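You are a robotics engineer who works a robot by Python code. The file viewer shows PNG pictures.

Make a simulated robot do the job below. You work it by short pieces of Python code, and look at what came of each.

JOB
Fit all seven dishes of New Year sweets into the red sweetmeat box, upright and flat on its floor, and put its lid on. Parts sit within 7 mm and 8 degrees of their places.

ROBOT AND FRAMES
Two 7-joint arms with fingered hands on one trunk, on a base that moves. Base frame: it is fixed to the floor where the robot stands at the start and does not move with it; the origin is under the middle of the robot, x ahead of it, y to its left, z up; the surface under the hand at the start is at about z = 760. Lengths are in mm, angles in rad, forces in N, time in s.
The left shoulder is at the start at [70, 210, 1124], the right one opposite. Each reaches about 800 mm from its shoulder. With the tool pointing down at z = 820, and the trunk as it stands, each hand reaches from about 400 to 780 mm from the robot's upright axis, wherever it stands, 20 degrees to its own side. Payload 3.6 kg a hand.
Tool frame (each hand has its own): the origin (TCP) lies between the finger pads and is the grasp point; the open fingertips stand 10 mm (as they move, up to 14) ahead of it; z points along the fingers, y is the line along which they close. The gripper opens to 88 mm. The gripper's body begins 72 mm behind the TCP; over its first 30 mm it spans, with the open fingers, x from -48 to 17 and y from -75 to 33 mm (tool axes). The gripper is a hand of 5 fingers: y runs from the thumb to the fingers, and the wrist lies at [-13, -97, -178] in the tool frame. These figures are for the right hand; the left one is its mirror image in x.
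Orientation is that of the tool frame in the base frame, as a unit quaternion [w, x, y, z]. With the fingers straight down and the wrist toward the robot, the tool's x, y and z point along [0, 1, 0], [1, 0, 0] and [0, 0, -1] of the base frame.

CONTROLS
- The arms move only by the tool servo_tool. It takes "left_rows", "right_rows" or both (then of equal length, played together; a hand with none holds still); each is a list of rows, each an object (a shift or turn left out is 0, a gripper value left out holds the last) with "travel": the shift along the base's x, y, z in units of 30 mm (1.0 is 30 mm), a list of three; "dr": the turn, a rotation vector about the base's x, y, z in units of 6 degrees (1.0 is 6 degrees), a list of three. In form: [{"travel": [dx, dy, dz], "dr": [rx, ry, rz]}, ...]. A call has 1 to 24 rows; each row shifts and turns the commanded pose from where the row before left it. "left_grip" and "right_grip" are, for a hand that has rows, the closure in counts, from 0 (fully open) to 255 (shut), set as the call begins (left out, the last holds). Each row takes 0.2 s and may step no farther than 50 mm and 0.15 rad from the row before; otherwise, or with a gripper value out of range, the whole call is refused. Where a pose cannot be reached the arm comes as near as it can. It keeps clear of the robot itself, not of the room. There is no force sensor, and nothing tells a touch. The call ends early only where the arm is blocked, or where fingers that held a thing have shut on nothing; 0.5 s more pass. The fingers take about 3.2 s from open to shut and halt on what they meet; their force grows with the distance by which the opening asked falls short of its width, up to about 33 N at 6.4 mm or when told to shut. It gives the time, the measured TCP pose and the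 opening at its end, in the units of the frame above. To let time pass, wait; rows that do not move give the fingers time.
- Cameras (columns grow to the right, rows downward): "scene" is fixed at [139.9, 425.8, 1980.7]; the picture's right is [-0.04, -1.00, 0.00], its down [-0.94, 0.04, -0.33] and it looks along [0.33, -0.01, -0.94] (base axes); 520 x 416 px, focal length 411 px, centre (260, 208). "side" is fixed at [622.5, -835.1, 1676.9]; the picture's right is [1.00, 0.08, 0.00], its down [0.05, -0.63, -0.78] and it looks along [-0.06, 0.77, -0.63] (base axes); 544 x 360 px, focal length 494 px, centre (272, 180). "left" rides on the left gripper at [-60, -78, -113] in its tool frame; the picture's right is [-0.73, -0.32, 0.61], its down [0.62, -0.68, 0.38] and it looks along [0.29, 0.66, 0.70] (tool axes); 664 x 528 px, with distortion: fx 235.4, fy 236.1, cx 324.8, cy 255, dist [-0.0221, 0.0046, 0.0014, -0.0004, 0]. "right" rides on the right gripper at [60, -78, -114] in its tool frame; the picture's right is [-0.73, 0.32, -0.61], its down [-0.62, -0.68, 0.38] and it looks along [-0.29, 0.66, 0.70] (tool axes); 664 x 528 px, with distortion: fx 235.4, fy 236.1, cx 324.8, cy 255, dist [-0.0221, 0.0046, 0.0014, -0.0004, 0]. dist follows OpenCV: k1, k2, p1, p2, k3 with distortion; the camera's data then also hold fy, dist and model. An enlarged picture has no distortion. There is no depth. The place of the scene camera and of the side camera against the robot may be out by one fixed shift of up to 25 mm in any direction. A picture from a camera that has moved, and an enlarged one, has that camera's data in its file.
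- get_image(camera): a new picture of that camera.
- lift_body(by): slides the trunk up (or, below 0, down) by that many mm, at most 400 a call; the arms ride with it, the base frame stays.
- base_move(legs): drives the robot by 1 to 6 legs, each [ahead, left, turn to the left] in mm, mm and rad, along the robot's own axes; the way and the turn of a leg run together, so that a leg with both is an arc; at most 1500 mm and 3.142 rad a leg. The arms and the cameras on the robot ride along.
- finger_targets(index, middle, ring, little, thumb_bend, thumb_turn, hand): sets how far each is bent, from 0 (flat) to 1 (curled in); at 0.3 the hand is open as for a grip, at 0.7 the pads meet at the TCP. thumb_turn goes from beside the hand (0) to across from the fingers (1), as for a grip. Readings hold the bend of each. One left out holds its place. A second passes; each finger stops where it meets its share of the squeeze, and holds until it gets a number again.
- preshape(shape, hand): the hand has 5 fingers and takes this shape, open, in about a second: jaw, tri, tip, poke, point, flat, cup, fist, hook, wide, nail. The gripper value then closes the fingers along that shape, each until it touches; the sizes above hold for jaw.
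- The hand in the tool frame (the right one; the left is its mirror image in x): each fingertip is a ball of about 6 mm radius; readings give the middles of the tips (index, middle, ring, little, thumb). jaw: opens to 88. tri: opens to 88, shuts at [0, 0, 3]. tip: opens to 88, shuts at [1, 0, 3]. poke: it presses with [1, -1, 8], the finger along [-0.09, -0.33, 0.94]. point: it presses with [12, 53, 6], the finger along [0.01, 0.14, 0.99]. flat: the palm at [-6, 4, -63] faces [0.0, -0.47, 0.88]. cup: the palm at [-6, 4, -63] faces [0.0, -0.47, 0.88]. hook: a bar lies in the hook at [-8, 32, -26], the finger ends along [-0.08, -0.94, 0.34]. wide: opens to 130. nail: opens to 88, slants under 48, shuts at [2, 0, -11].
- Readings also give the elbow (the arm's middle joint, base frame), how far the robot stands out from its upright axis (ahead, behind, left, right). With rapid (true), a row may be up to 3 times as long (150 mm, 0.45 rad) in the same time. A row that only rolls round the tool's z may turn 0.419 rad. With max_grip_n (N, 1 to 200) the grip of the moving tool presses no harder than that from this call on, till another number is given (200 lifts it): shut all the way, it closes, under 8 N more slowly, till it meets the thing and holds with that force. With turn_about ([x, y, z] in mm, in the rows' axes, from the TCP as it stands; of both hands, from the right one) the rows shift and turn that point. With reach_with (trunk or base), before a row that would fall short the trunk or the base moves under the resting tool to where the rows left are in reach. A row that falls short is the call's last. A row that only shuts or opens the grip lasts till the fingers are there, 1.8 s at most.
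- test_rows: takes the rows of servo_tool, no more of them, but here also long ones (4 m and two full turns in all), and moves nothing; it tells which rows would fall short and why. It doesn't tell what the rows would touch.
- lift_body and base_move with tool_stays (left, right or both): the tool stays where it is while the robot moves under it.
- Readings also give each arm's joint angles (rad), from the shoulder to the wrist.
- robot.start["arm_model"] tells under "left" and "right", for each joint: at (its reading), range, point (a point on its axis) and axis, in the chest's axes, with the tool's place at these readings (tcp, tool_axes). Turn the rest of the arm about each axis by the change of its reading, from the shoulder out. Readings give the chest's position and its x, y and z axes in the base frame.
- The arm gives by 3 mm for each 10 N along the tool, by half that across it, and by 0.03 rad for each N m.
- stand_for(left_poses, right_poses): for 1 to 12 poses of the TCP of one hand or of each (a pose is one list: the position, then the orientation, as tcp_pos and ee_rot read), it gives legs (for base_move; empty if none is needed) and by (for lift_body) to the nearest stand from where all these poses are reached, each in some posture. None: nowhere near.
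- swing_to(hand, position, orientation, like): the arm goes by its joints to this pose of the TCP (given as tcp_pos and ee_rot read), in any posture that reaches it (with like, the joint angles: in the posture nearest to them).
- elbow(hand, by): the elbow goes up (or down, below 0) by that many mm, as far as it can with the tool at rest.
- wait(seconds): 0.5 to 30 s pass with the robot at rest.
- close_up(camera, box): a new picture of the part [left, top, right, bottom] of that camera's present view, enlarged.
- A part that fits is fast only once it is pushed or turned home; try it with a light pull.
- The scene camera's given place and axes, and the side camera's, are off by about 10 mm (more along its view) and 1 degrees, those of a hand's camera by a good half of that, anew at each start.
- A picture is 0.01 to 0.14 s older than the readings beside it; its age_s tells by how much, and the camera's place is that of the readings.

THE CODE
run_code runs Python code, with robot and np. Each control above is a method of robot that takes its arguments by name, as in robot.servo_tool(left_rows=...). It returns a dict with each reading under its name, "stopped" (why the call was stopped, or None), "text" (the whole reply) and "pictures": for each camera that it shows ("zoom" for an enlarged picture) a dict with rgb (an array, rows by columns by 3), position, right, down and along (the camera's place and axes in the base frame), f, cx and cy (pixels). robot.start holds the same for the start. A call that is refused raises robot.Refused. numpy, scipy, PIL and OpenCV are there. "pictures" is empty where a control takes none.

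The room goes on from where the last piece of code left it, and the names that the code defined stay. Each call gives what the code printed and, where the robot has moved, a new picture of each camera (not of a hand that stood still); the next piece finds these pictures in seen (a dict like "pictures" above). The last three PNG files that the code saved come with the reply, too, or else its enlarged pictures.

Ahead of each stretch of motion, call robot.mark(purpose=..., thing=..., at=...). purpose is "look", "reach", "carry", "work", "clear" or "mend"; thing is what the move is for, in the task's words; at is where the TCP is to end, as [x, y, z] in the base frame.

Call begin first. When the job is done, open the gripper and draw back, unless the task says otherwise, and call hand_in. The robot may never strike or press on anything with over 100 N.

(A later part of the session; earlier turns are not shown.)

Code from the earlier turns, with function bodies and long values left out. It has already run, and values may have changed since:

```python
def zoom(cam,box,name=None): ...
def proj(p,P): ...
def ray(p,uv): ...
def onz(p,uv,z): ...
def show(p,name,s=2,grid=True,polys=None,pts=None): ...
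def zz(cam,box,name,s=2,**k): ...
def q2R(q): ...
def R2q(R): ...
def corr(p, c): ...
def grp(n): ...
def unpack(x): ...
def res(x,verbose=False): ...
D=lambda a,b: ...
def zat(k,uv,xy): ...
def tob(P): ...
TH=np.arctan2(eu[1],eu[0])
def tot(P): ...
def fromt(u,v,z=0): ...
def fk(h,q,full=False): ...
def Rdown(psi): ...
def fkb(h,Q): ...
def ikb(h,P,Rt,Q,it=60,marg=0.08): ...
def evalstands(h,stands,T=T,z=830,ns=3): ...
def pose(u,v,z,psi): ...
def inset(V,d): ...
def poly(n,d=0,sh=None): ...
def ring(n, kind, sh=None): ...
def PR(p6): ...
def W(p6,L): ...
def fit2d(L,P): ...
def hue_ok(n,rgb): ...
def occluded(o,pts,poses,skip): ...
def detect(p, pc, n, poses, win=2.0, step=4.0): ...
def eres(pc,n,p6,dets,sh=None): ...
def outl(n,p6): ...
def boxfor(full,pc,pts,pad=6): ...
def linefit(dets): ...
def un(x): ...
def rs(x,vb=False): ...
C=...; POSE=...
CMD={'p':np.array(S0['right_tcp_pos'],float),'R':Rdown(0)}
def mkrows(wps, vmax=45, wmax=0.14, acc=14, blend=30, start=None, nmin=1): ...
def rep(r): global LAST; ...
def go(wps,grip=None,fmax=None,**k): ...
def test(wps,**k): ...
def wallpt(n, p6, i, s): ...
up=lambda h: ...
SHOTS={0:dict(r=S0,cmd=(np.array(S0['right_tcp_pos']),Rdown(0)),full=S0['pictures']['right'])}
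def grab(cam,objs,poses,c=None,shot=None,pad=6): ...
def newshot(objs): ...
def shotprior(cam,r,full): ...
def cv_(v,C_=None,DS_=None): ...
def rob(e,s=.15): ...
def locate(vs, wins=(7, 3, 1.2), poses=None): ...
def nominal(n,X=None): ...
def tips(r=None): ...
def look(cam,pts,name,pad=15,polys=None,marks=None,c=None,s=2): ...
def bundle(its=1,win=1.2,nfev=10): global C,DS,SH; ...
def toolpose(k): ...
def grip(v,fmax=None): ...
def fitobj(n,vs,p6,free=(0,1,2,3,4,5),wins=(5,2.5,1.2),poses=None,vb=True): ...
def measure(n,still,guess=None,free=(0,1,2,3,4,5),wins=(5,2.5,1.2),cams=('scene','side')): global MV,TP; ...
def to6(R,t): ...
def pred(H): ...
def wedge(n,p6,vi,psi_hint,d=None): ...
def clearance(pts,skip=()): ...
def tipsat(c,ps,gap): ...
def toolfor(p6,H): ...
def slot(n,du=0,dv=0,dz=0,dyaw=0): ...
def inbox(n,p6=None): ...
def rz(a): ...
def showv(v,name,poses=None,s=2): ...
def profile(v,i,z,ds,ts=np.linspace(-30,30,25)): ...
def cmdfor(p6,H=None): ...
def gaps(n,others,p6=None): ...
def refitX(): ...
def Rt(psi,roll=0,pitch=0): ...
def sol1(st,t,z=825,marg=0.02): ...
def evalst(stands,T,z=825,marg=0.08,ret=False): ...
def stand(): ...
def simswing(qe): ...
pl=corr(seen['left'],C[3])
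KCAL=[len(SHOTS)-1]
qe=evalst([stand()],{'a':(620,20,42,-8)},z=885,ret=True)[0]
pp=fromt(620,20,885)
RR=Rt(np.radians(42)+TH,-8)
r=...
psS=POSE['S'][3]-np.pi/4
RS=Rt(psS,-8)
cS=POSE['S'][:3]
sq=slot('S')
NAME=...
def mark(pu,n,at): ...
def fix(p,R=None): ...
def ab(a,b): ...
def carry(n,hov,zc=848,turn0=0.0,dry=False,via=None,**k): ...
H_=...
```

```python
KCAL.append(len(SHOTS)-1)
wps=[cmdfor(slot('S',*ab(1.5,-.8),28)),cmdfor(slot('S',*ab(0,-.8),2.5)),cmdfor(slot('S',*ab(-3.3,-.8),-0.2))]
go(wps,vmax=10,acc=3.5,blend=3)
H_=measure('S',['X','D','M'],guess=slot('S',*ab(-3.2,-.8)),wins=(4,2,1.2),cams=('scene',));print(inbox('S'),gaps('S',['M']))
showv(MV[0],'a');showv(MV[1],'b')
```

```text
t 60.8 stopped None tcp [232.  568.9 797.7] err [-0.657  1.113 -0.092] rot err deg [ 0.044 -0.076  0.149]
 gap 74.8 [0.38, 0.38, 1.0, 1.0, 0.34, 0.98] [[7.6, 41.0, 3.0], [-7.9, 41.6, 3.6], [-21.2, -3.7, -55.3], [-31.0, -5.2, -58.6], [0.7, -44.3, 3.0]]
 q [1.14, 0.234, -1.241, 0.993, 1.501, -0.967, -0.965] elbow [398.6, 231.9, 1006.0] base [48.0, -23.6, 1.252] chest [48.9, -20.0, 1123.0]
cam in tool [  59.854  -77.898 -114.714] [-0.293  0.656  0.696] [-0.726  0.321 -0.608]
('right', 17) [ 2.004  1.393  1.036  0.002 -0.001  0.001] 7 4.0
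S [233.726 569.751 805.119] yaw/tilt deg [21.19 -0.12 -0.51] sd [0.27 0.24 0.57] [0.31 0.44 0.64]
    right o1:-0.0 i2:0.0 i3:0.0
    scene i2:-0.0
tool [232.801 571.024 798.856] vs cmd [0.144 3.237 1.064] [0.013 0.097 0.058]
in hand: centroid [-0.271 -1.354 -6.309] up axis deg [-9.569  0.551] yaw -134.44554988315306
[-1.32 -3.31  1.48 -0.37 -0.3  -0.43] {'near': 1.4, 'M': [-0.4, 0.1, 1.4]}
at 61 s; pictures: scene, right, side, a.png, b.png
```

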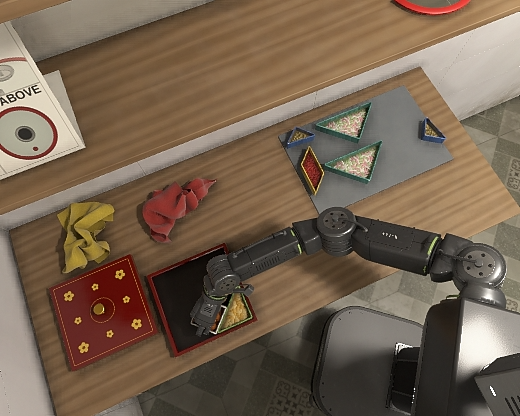

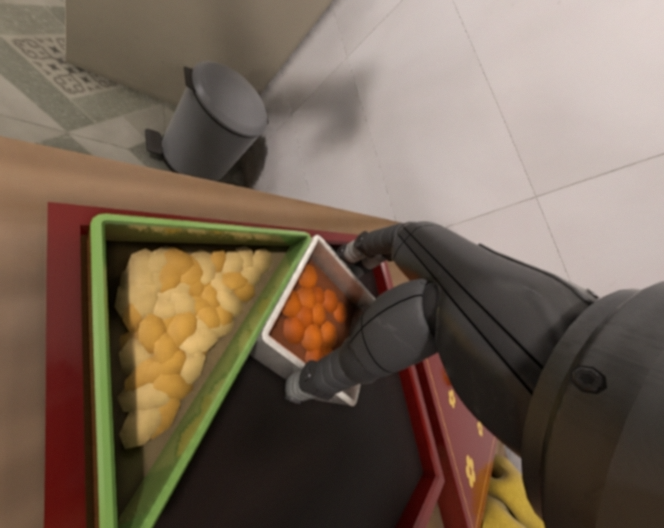

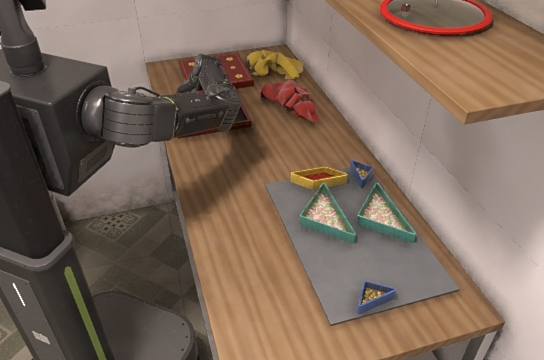

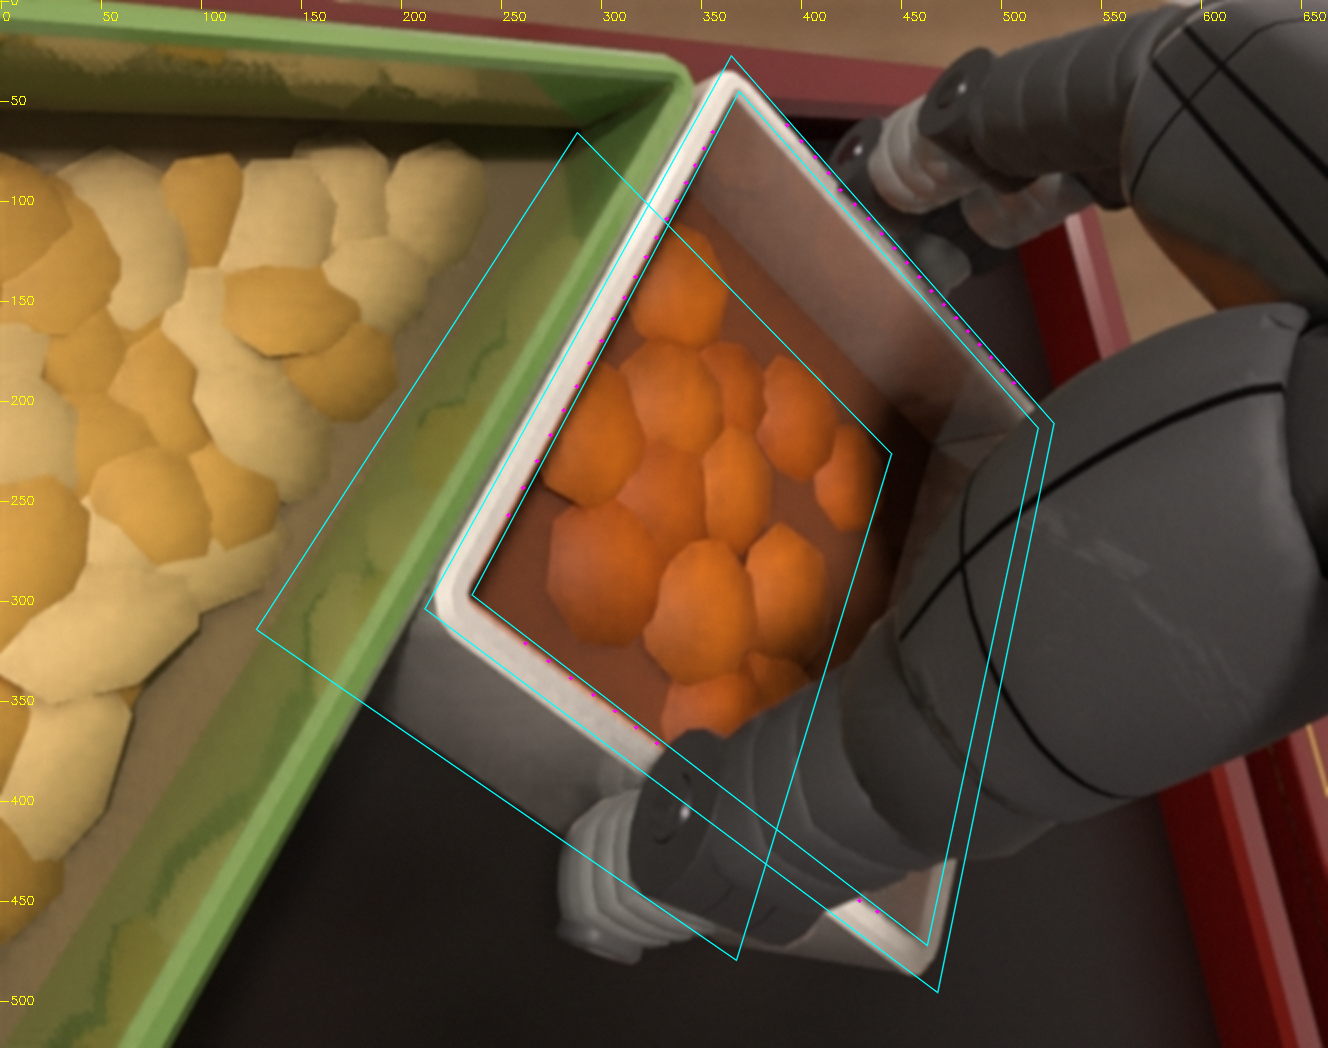

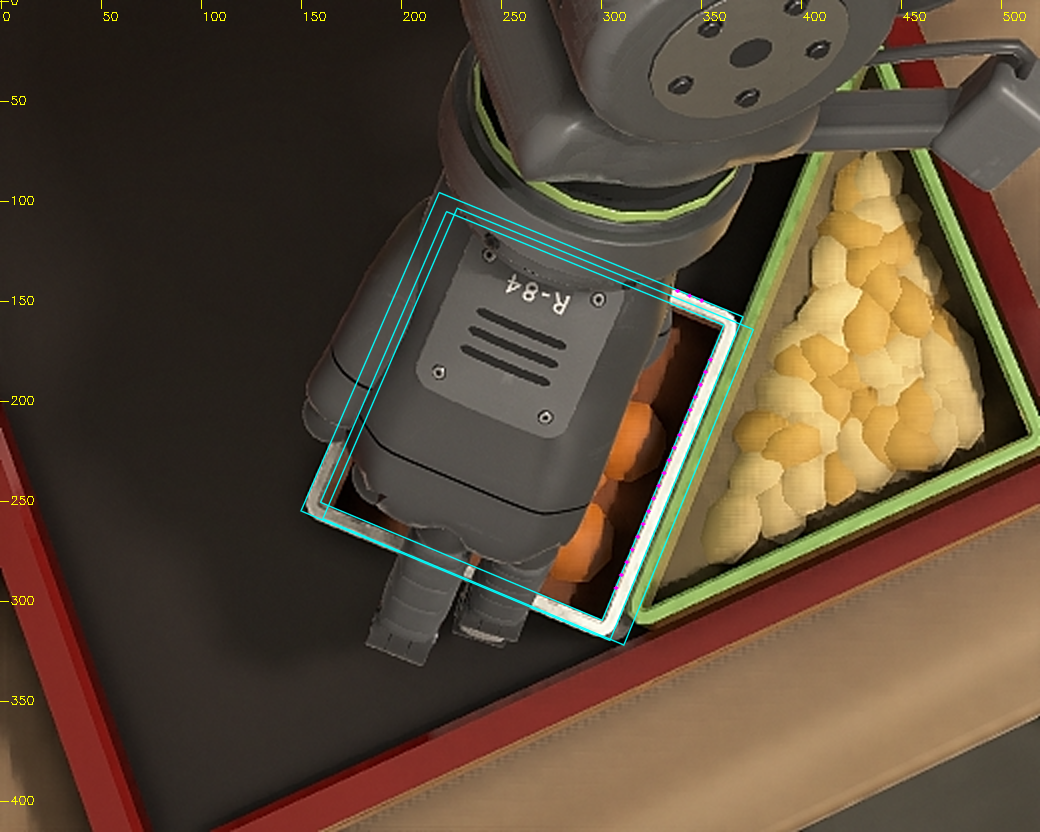

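```python
mark('clear','S',CMD['p']+up(40))
grip(0)
def reach(n,c,R,zc=836,hov=22,grip=None,via=None,**k):
    wps=[(np.r_[CMD['p'][:2],zc],None)]+(via or [])+[(np.r_[c[:2],zc],R),(c+up(hov),None)]
    t=robot.test_rows(right_rows=mkrows(wps+[(c-up(6),None)],blend=12,vmax=70,wmax=.22,acc=25)[0])['text'];print(t.split('\n')[0])
    if not t.startswith('every'): print(t);return False
    mark('reach',n,c-up(6));go(wps,grip=grip,blend=14,vmax=49,acc=19,wmax=.148);return True
def survey(ns,cams=('scene','side'),free=(0,1,3),guess=None):
    for n in ns:
        if n not in 'XD' and len(free)==3: POSE[n][[2,4,5]]=[slot(n)[2],0,0]
    for n in ns:
        vs=sum([grab(c,[n],POSE,shot=-1)[0] for c in cams],[]);POSE[n]=fitobj(n,vs,POSE[n],free,wins=(2.5,1.2))
    for n in ns:
        if n not in 'XD': d=inbox(n);print(n,d,'a,b',np.round([(d[0]+d[1])/2**.5,(d[1]-d[0])/2**.5],2),gaps(n,ns))
c,ps,w=wedge('Bi',POSE['Bi'],2,77);RB=Rt(ps,-8)
if reach('Bi',c,RB):
    survey(['X','M','S'])
    H_=measure('Bi',['Lf','Ll','P'],free=(0,1,3));KCAL.append(len(SHOTS)-1)
    look('scene',np.vstack(outl('X',POSE['X'])),'a',pad=3)
```

```text
t 62.5 stopped None tcp [232.  568.5 797.9] err [-0.657  0.713  0.108] rot err deg [ 0.044 -0.076  0.149]
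 gap 86.1 [0.3, 0.31, 0.96, 0.97, 0.1, 0.98] [[7.9, 49.0, 2.0], [-6.9, 49.7, 3.8], [-21.1, -4.3, -47.9], [-31.3, -6.2, -53.3], [-0.3, -49.9, 0.9]]
 q [1.14, 0.234, -1.239, 0.993, 1.501, -0.967, -0.963] elbow [398.6, 231.9, 1006.0] base [48.0, -23.6, 1.252] chest [48.7, -20.2, 1123.0]
every row is in reach
t 67.7 stopped None tcp [ 783.1 -142.4  820.9] err [-1.455 -1.476 -0.933] rot err deg [0.171 0.079 0.058]
 gap 86.1 [0.3, 0.31, 0.95, 0.96, 0.1, 0.98] [[7.7, 50.6, 1.8], [-6.9, 49.7, 3.8], [-21.0, -5.8, -47.1], [-30.2, -7.6, -51.4], [-0.3, -49.9, 0.9]]
 q [1.702, 2.028, -2.122, 0.812, 2.536, -1.274, -1.993] elbow [509.6, -213.1, 1093.3] base [47.9, -23.6, 1.252] chest [50.3, -23.5, 1122.6]
X [284.884 593.502 785.707] yaw/tilt deg [21.56  0.    0.  ] sd [0.07 0.07 0.  ] [0.04 0.   0.  ]
    scene o0:0.0 o2:-0.0 o3:-0.0
    side o0:0.1 o1:-0.1 o2:0.1 o3:-0.0
M [242.885 496.904 803.642] yaw/tilt deg [21.55  0.    0.  ] sd [0.11 0.11 0.  ] [0.12 0.   0.  ]
    scene o1:-0.1 i2:0.0
    side o1:-0.1 i0:0.1 i2:-0.0
S [233.507 570.035 803.642] yaw/tilt deg [21.44  0.    0.  ] sd [0.11 0.09 0.  ] [0.23 0.   0.  ]
    scene o0:-0.0 o3:0.5 i2:-0.1
    side o0:0.3 o1:0.1 i2:0.4 i3:0.1
M [-1.28 -1.13  0.   -0.01  0.    0.  ] a,b [-1.7   0.11] {'near': -0.2, 'right': -0.1, 'S': [-0.1, -0.0, 1.4]}
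S [-1.45 -2.95  0.   -0.12  0.    0.  ] a,b [-3.11 -1.06] {'near': 1.3, 'M': [-0.1, -0.0, 1.4]}
cam in tool [  58.731  -76.642 -115.372] [-0.291  0.656  0.696] [-0.726  0.322 -0.607]
('right', 18) [ 0.694 -0.679  0.388 -0.001 -0.     0.   ] 13 6.3
Bi [ 783.205 -145.39   799.833] yaw/tilt deg [31.32  0.    0.  ] sd [0.06 0.07 0.  ] [0.12 0.   0.  ]
    right o2:-0.2 i0:0.0 i1:-0.1 b0:0.2 b1:0.3
    scene o1:-1.3 i0:0.1 b0:-0.1 b2:0.3
    side o0:0.0 o2:-0.0 i1:0.2 b1:-0.1
tool [ 783.767 -140.62   822.751] vs cmd [-0.789  0.304  0.919] [ 0.173  0.157 -0.068]
in hand: centroid [ 4.413 -4.704 22.511] up axis deg [-7.847  0.195] yaw 157.33348867655818
at 68 s; pictures: scene, right, side, a.png
```

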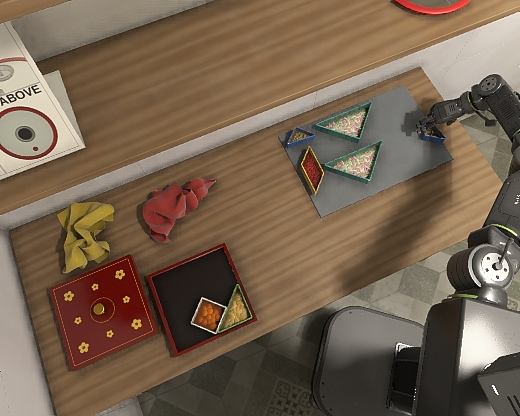

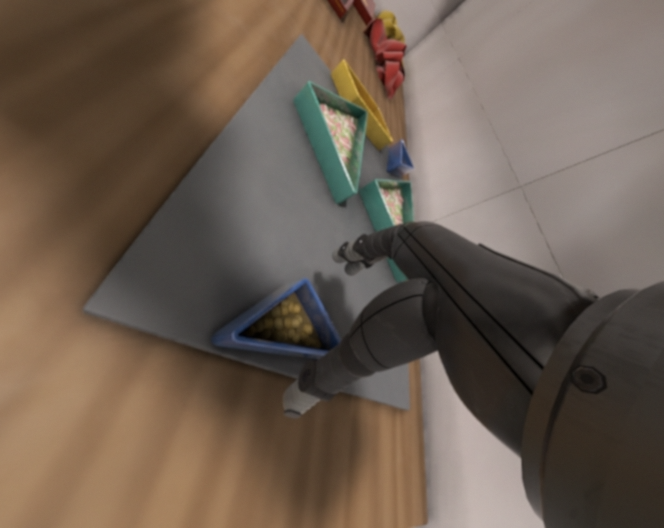

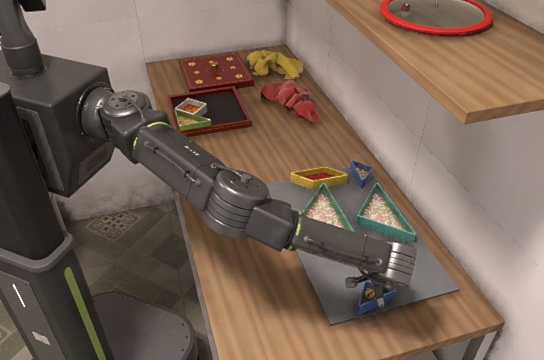

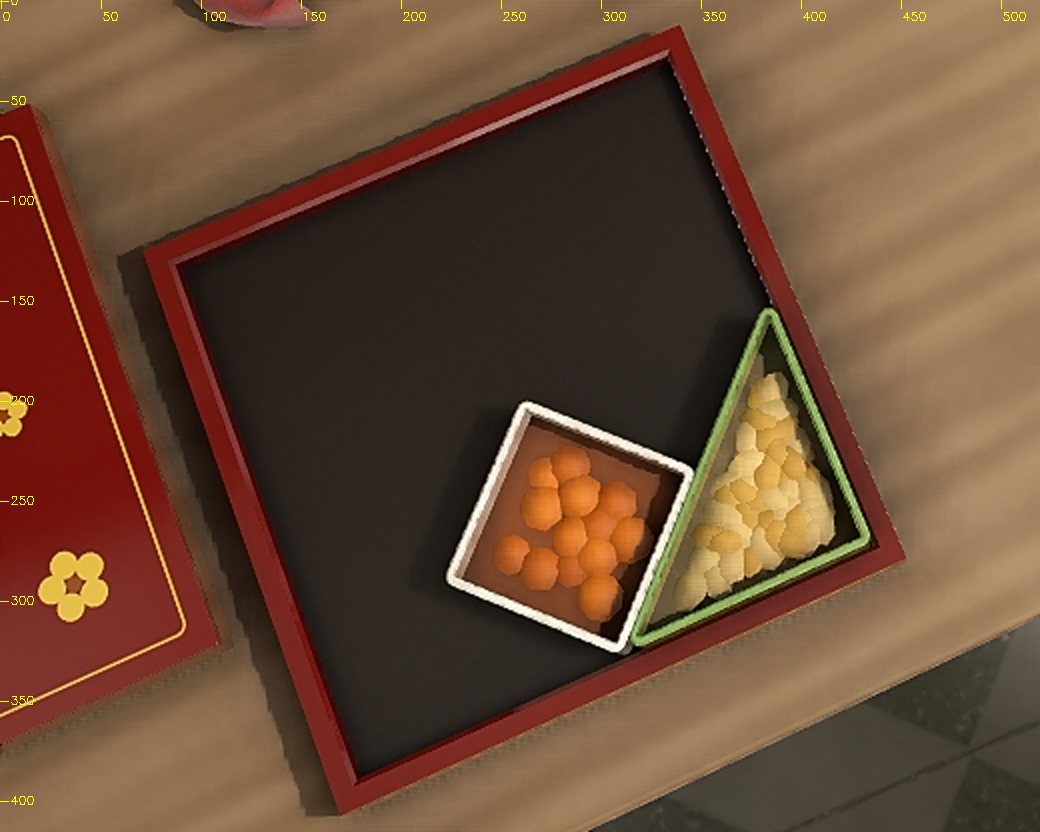

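```python
c,ps,w=wedge('Bi',POSE['Bi'],2,77,d=52.5);RB=Rt(ps,-8)
go([fix(c+up(12),RB),fix(c-up(7))],grip=65,vmax=12,acc=7,blend=5)
grip(255,fmax=15)
H_=measure('Bi',['Lf','Ll','P'])
showv(MV[0],'a')
```

```text
t 69.8 stopped None tcp [ 785.  -140.9  793.3] err [-1.852  0.194  1.386] rot err deg [-0.129  0.314  0.17 ]
 gap 65.5 [0.4, 0.4, 0.95, 0.96, 0.41, 0.99] [[7.4, 39.1, 4.1], [-6.3, 37.9, 3.3], [-21.4, -6.5, -46.1], [-31.1, -7.1, -50.1], [-0.1, -40.6, 1.7]]
 q [1.895, 2.007, -2.276, 0.721, 2.482, -1.278, -2.026] elbow [513.3, -203.2, 1070.1] base [48.0, -23.6, 1.252] chest [50.3, -23.4, 1122.9]
t 71.9 stopped None tcp [ 784.8 -140.7  793.2] err [-2.052  0.394  1.286] rot err deg [-0.129  0.314  0.17 ]
 gap 36.6 [0.51, 0.56, 0.99, 1.0, 0.55, 1.0] [[7.2, 26.4, 2.3], [-7.0, 19.8, 2.6], [-21.5, -6.5, -51.2], [-30.4, -6.7, -56.2], [-0.2, -25.8, 2.3]]
 q [1.895, 2.007, -2.276, 0.721, 2.482, -1.278, -2.026] elbow [513.3, -203.2, 1070.1] base [48.0, -23.6, 1.252] chest [50.4, -23.4, 1122.9]
cam in tool [  58.846  -77.56  -113.161] [-0.292  0.657  0.695] [-0.728  0.319 -0.608]
('right', 19) [ 0.169 -1.324 -0.792 -0.005 -0.002 -0.001] 13 9.2
Bi [ 781.246 -145.201  799.639] yaw/tilt deg [31.31 -0.13  0.84] sd [0.11 0.14 0.13] [0.2  0.23 0.23]
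    right o2:-0.1 i0:-0.1 i1:-0.6 b0:0.1 b1:0.9
    scene o1:-0.2 i0:0.1 b0:-0.4
    side o0:-0.1 i1:0.1 b1:-0.3
tool [ 785.045 -140.818  793.364] vs cmd [-1.807  0.277  1.45 ] [-0.178  0.378 -0.183]
in hand: centroid [ 3.539 -3.792 -6.791] up axis deg [-8.546 -0.313] yaw 157.17391142244304
at 72 s; pictures: scene, right, side, a.png
```

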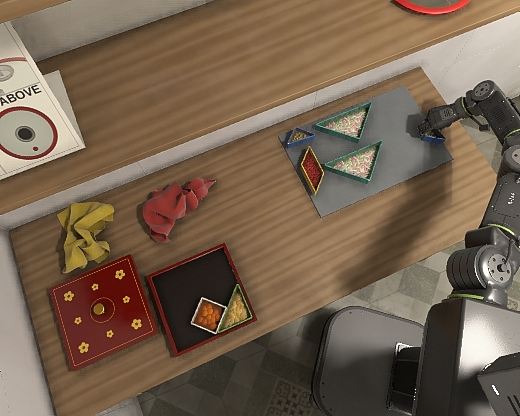

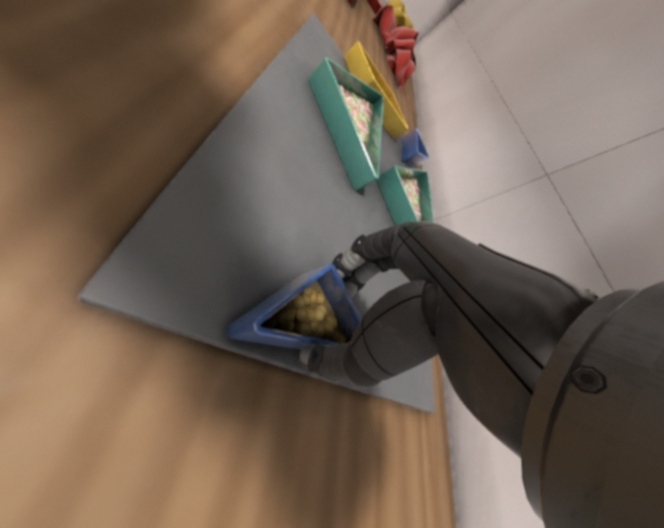

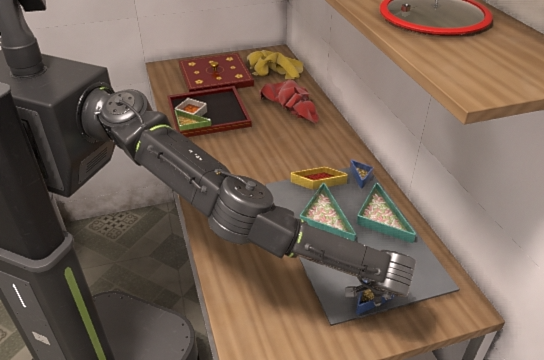

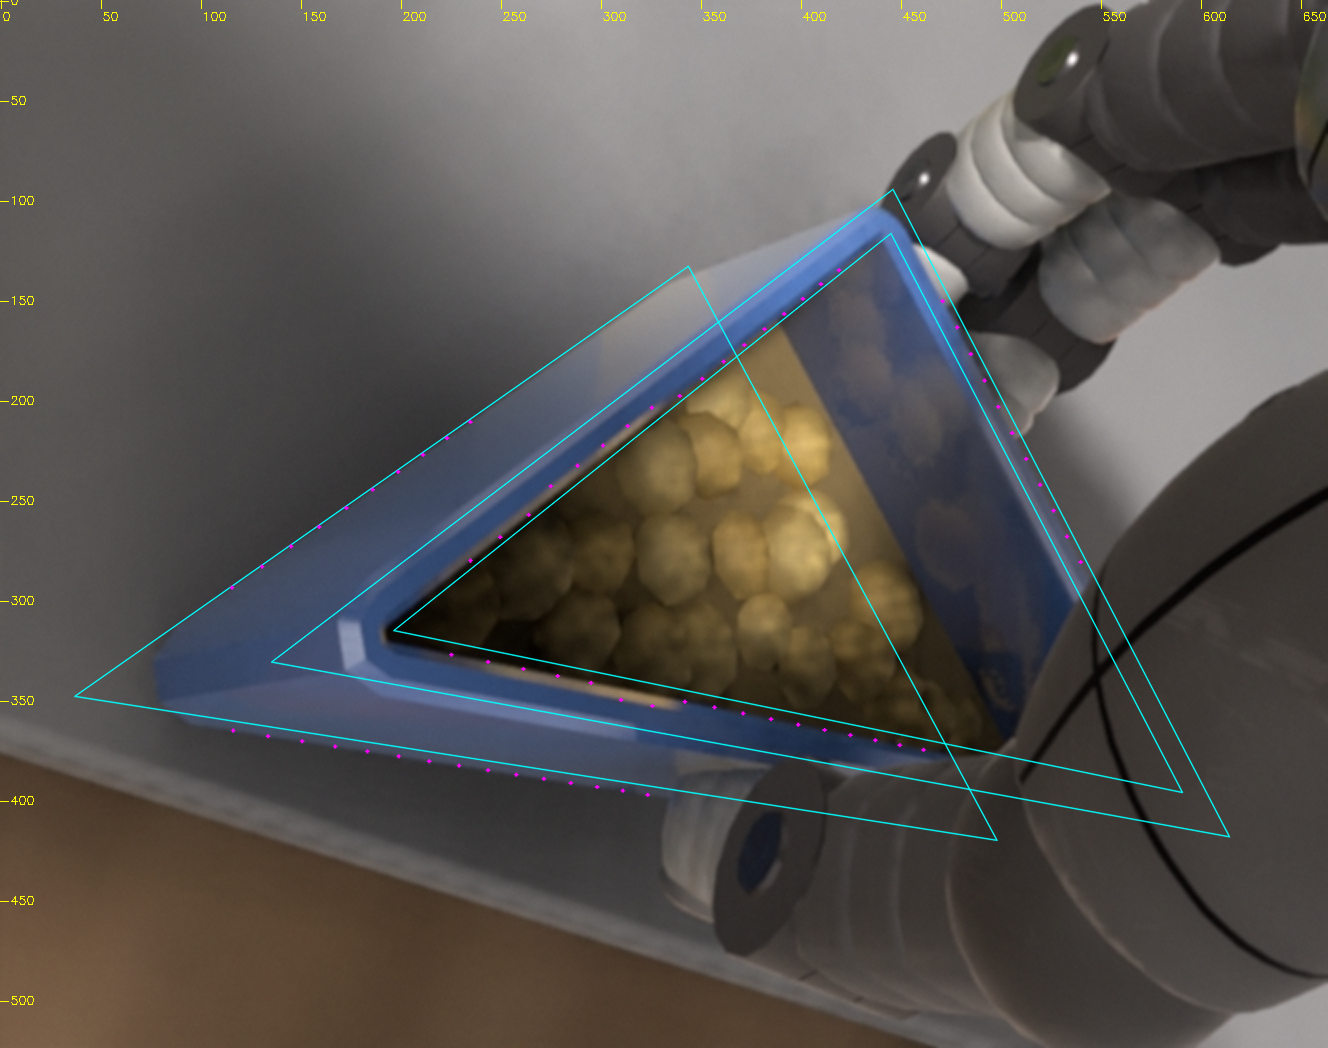

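```python
mark('carry','Bi',toolfor(slot('Bi',*ab(-2.5,.3)),H_)[0])
if carry('Bi',slot('Bi',*ab(1,-6),38),vmax=49,acc=17,wmax=.148):
    H_=measure('Bi',['X','D','M','S'],guess=pred(H_),wins=(6,3,1.2));print(inbox('Bi'),gaps('Bi',['M','S']));KCAL.append(len(SHOTS)-1)
    showv(MV[0],'a');showv(MV[1],'b')
```

```text
22 every row is in reach
t 77.6 stopped None tcp [307.7 561.9 835.1] err [-1.13   0.269 -0.333] rot err deg [ 0.021 -0.028  0.334]
 gap 35.7 [0.51, 0.56, 1.0, 1.0, 0.55, 1.0] [[7.2, 26.4, 2.3], [-7.4, 20.5, 2.5], [-20.8, -5.4, -55.3], [-30.7, -3.8, -59.7], [-0.2, -25.8, 2.3]]
 q [1.155, 0.384, -1.281, 1.384, 0.663, -1.185, 0.675] elbow [440.5, 209.8, 1011.0] base [48.0, -23.6, 1.252] chest [49.4, -21.0, 1125.0]
cam in tool [  60.129  -77.186 -114.293] [-0.291  0.655  0.697] [-0.727  0.322 -0.606]
('right', 20) [ 2.021 -0.79   1.407  0.001  0.     0.   ] 15 13.1
Bi [303.627 559.086 842.913] yaw/tilt deg [21.37 -0.51  1.1 ] sd [0.31 0.32 0.94] [0.25 0.48 0.42]
    right i0:0.1 i1:0.0 b0:0.0 b1:0.0
    scene i0:0.1
    side 
tool [308.514 564.124 835.889] vs cmd [-0.316  2.494  0.456] [0.031 0.109 0.175]
in hand: centroid [ 3.727 -5.146 -7.631] up axis deg [-9.517  0.244] yaw 157.4753633274523
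[ 4.78 -2.25 39.27 -0.19 -0.07  1.21] {'M': [10.5], 'S': [5.2, 5.2, 6.3]}
at 78 s; pictures: scene, right, side, a.png, b.png
```

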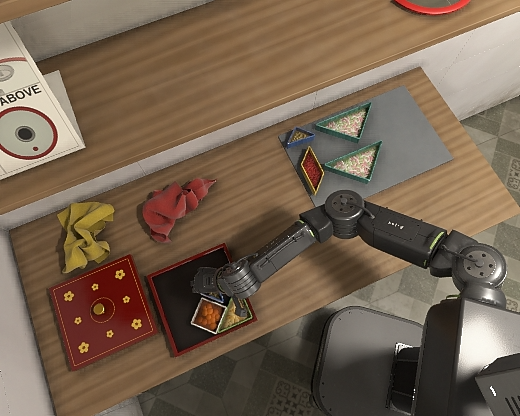

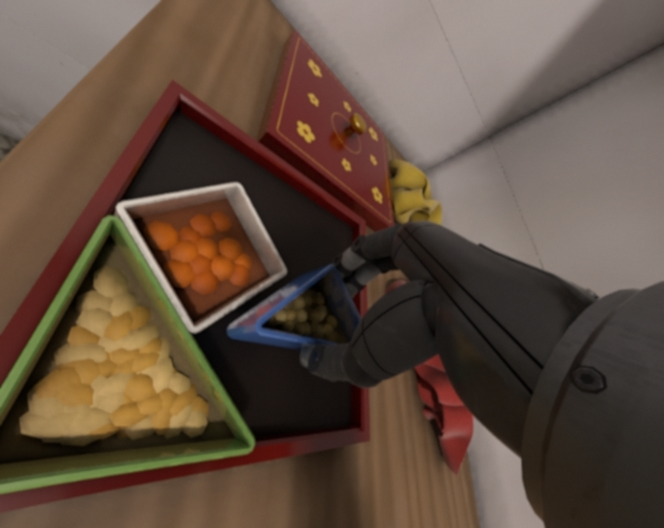

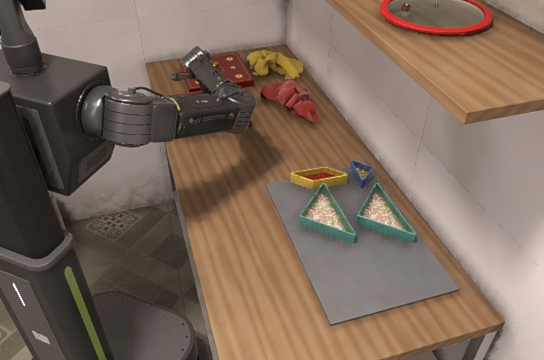

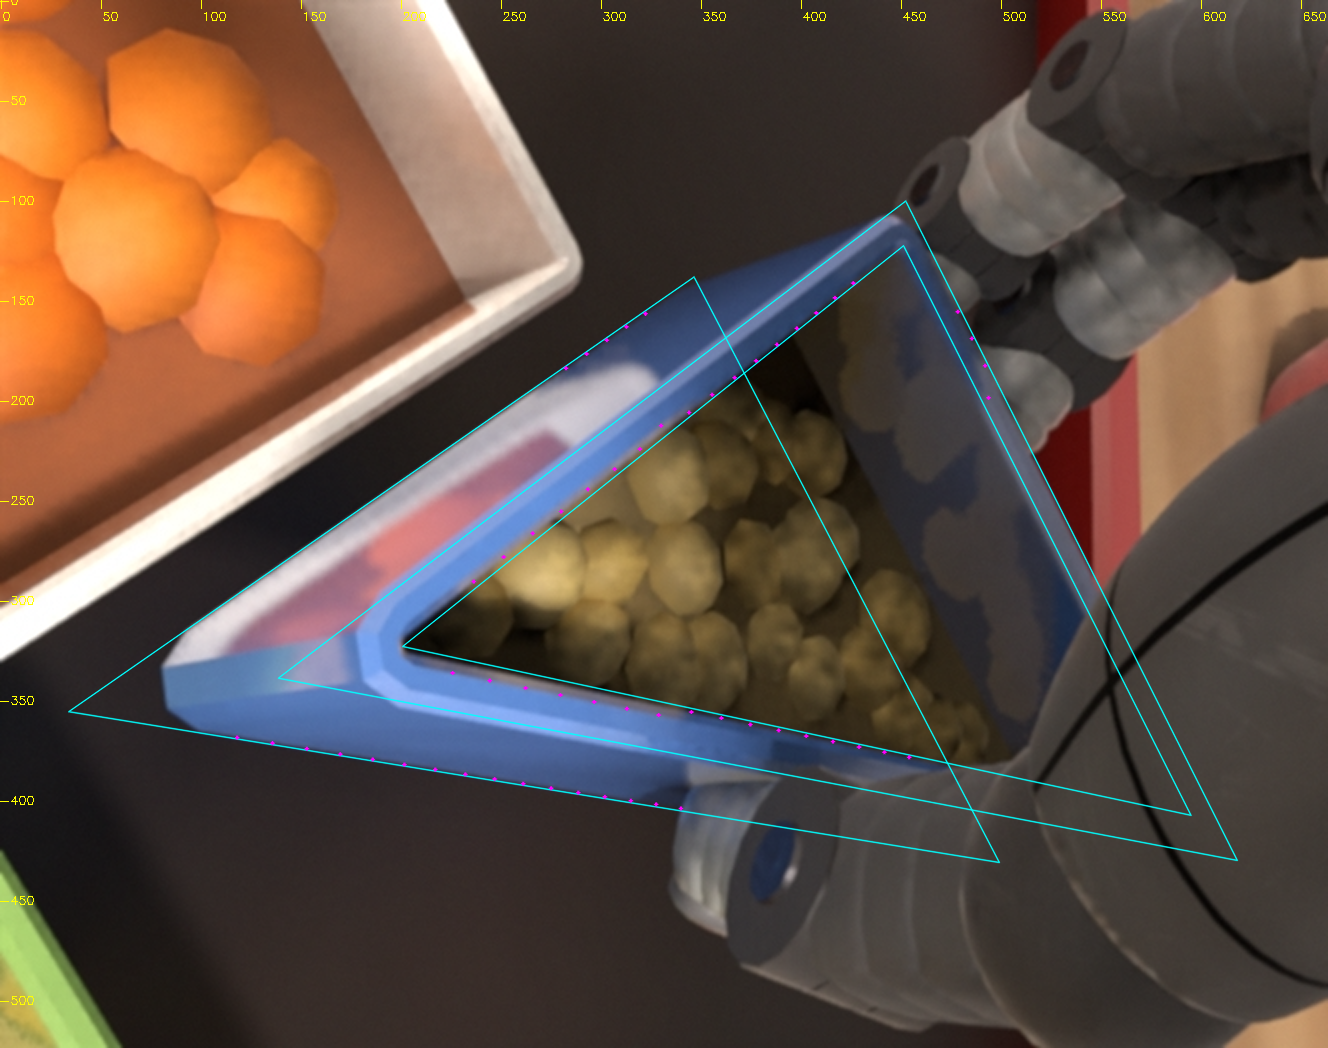

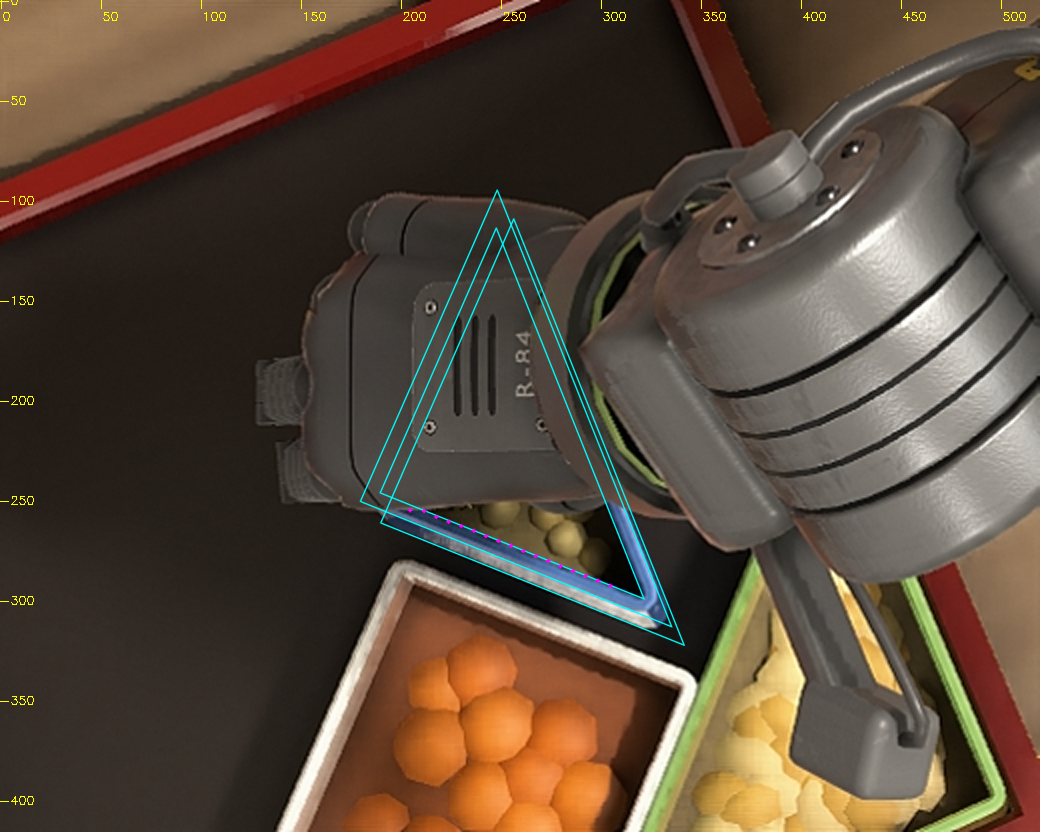

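```python
def refit(n,dz,free=(0,1,3,4,5)):
    global H_
    q=POSE[n].copy();q[2]+=dz;POSE[n]=fitobj(n,MV,q,free,wins=(2,1.2));H_=(TP[1].T@PR(POSE[n]),TP[1].T@(POSE[n][:3]-TP[0]));print(H_[1],inbox(n))
refit('Bi',-0.8)
wps=[cmdfor(slot('Bi',*ab(0,-4),28)),cmdfor(slot('Bi',*ab(-2.4,-3),2.5)),cmdfor(slot('Bi',*ab(-2.5,0.1),-0.3))]
go(wps,vmax=10,acc=3.5,blend=3)
H_=measure('Bi',['X','D','M','S'],guess=slot('Bi',*ab(-2.5,.1)),wins=(3,2,1.2),cams=('scene',));print(inbox('Bi'),gaps('Bi',['M','S']))
showv(MV[0],'a');showv(MV[1],'b')
```

```text
Bi [303.748 558.974 842.113] yaw/tilt deg [21.17 -0.32  1.38] sd [0.1  0.18 0.  ] [0.22 0.35 0.33]
    right o2:-0.2 i0:0.1 i1:0.3 b0:-0.1 b1:-0.1
    scene i0:-0.1 i1:-0.3 b1:-0.7
    side 
[ 3.723 -5.253 -6.821] [ 4.86 -2.4  38.47 -0.39  0.21  1.4 ]
t 79.4 stopped None tcp [301.5 560.4 797.8] err [-0.957  0.505  0.993] rot err deg [ 0.151  0.194 -0.127]
 gap 34.7 [0.51, 0.56, 1.0, 1.0, 0.55, 1.0] [[7.1, 25.5, 3.8], [-6.6, 21.0, 3.7], [-21.1, -4.6, -54.7], [-30.7, -3.8, -59.7], [-0.2, -25.8, 2.3]]
 q [1.117, 0.36, -1.339, 1.34, 0.599, -1.122, 0.724] elbow [432.5, 208.6, 999.7] base [48.0, -23.6, 1.252] chest [49.7, -20.8, 1122.6]
cam in tool [  58.935  -76.748 -114.282] [-0.29   0.656  0.697] [-0.726  0.324 -0.607]
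('right', 21) [ 1.123 -0.564  1.046  0.001 -0.003  0.001] 15 22.3
Bi [297.202 557.403 802.778] yaw/tilt deg [22.86 -1.7   1.7 ] sd [0.24 0.25 0.5 ] [0.28 0.36 0.55]
    right o2:-0.1 i0:0.6 i1:0.1 b1:0.0
    scene i0:-0.1
tool [302.554 562.404 798.073] vs cmd [0.097 2.509 1.266] [ 0.064  0.425 -0.13 ]
in hand: centroid [ 4.43  -5.067 -5.522] up axis deg [-11.126   1.818] yaw 155.91635798009054
[-1.81 -1.46 -0.86  1.3  -0.96  2.21] {'M': [5.9], 'S': [-0.5, -0.5, 1.1]}
at 79 s; pictures: scene, right, side, a.png, b.png
```

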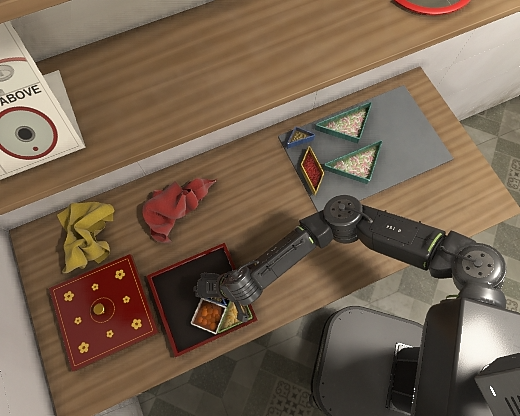

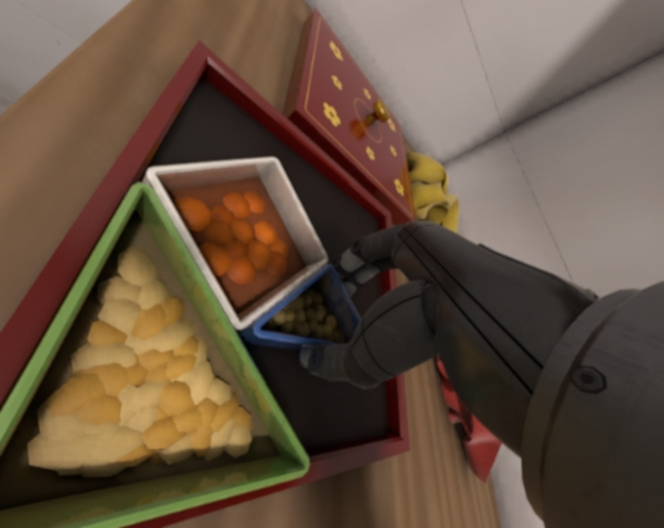

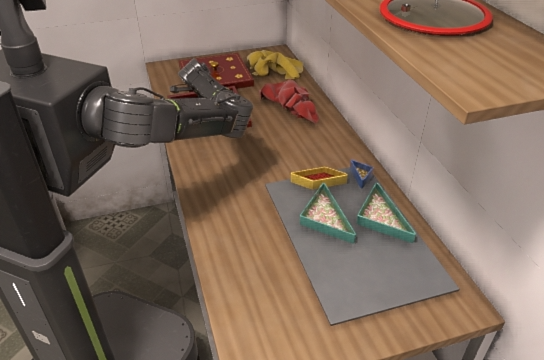

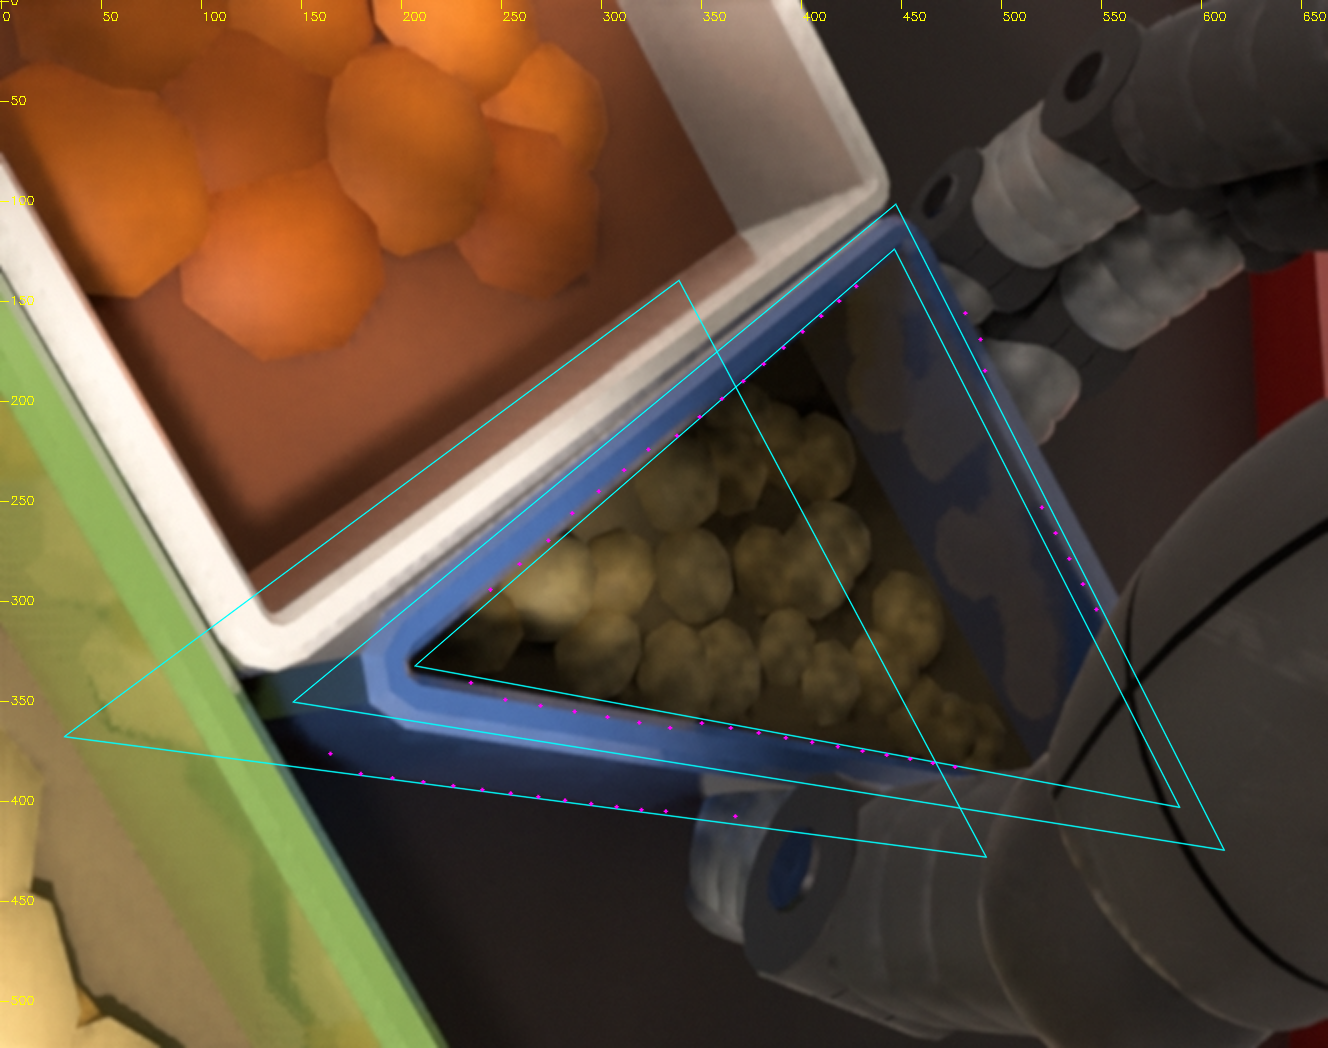

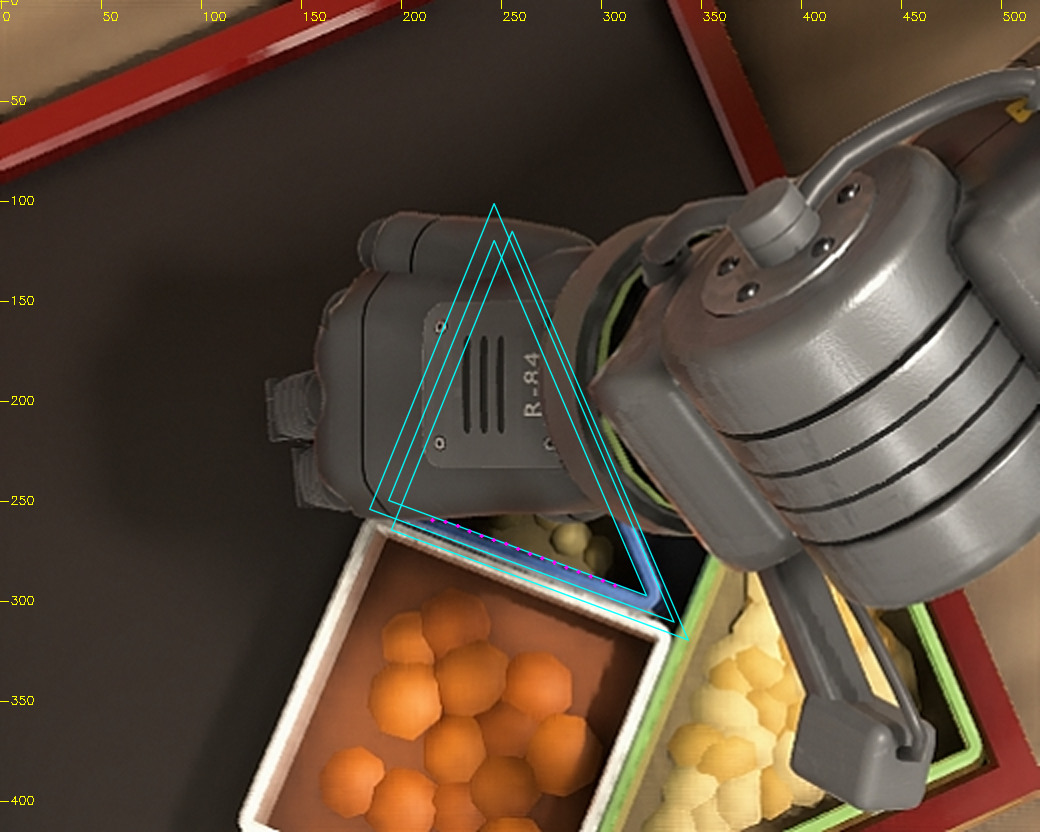

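```python
mark('clear','Bi',CMD['p']+up(40))
grip(92)
c,ps,w=wedge('P',POSE['P'],1,67,d=59);RP=Rt(ps,-5)
print(w,clearance(tipsat(c,ps,66)),clearance(tipsat(c,ps,66),['P']))
if reach('P',c,RP,grip=64):
    survey(['X','M','S','Bi'])
    H_=measure('P',['X','Bo','M'],free=(0,1,3));KCAL.append(len(SHOTS)-1)
    look('scene',np.vstack(outl('X',POSE['X'])),'a',pad=3)
```

```text
t 81.0 stopped None tcp [301.4 560.5 797.2] err [-1.057  0.605  0.393] rot err deg [ 0.151  0.194 -0.127]
 gap 57.7 [0.44, 0.45, 0.96, 0.96, 0.44, 1.0] [[7.2, 33.3, 4.7], [-7.0, 34.0, 4.3], [-21.0, -6.5, -47.5], [-29.8, -7.2, -51.8], [-1.3, -34.5, 3.3]]
 q [1.117, 0.358, -1.339, 1.339, 0.597, -1.121, 0.724] elbow [432.5, 208.6, 999.7] base [48.0, -23.6, 1.252] chest [49.6, -20.8, 1122.6]
48.87720036002521 [('P', 5.1), ('P', 10.4), ('Ll', 4.4)] [('Bo', 66.4), ('Bo', 53.0), ('Ll', 4.4)]
every row is in reach
t 85.1 stopped None tcp [687.1 256.1 822.6] err [-1.498  0.491  0.767] rot err deg [ 0.091  0.069 -0.08 ]
 gap 66.5 [0.4, 0.4, 0.95, 0.96, 0.4, 0.99] [[7.0, 38.1, 4.0], [-7.2, 38.2, 3.9], [-20.7, -6.2, -47.1], [-31.8, -7.2, -51.8], [0.3, -39.9, 2.6]]
 q [0.819, 1.569, -1.211, 1.58, 1.745, -0.538, -0.419] elbow [570.4, -89.7, 1109.6] base [48.0, -23.6, 1.252] chest [51.8, -23.2, 1125.1]
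X [284.847 593.485 785.707] yaw/tilt deg [21.55  0.    0.  ] sd [0.07 0.07 0.  ] [0.04 0.   0.  ]
    scene o0:0.0 o2:-0.0 o3:0.0
    side o0:0.1 o1:0.1 o2:0.1 o3:0.0
M [242.873 496.889 803.642] yaw/tilt deg [21.34  0.    0.  ] sd [0.17 0.16 0.  ] [0.14 0.   0.  ]
    scene o1:-0.0 i2:-0.1
    side 
S [232.982 570.452 803.642] yaw/tilt deg [21.92  0.    0.  ] sd [0.11 0.09 0.  ] [0.23 0.   0.  ]
    scene o0:-0.0 o3:1.7 i2:-0.2
    side o0:0.3 o1:0.1 i2:0.5 i3:0.1
Bi [296.987 556.973 803.642] yaw/tilt deg [23.41  0.    0.  ] sd [0.11 0.12 0.  ] [0.24 0.   0.  ]
    scene o2:-0.2 i0:0.1
    side o0:0.6 o2:0.2 i1:0.2 b1:-0.1
M [-1.25 -1.14  0.   -0.22  0.    0.  ] a,b [-1.69  0.08] {'near': -0.3, 'right': -0.3, 'S': [-0.3, 0.3, 1.4], 'Bi': [5.2]}
S [-1.74 -2.37  0.    0.37  0.    0.  ] a,b [-2.91 -0.45] {'near': 1.0, 'M': [-0.3, 0.3, 1.4], 'Bi': [0.2, 0.2, 1.8, 3.1]}
Bi [-2.12 -1.78  0.    1.86  0.    0.  ] a,b [-2.76  0.24] {'M': [5.2], 'S': [0.2, 0.2, 1.8, 3.1]}
cam in tool [  59.691  -77.273 -113.968] [-0.291  0.657  0.695] [-0.725  0.323 -0.608]
('right', 22) [ 0.457 -0.679  0.616  0.     0.     0.   ] 2 0.1
P [662.361 250.226 799.833] yaw/tilt deg [20.64  0.    0.  ] sd [0.11 0.04 0.  ] [0.07 0.   0.  ]
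    right o1:-0.2 o2:-0.2 i0:-0.1 i3:-0.2 b3:0.4
    scene o0:0.1 o1:0.3 i2:-0.1 b2:0.1
    side o1:0.1 o2:0.0 i0:0.2 i3:0.3 b0:-0.0 b3:-0.2
tool [687.26  257.443 822.779] vs cmd [-1.338  1.834  0.946] [ 0.171  0.081 -0.117]
in hand: centroid [26.491 -8.191 20.729] up axis deg [-4.907  0.168] yaw 157.18528420922527
at 85 s; pictures: scene, right, side, a.png
```

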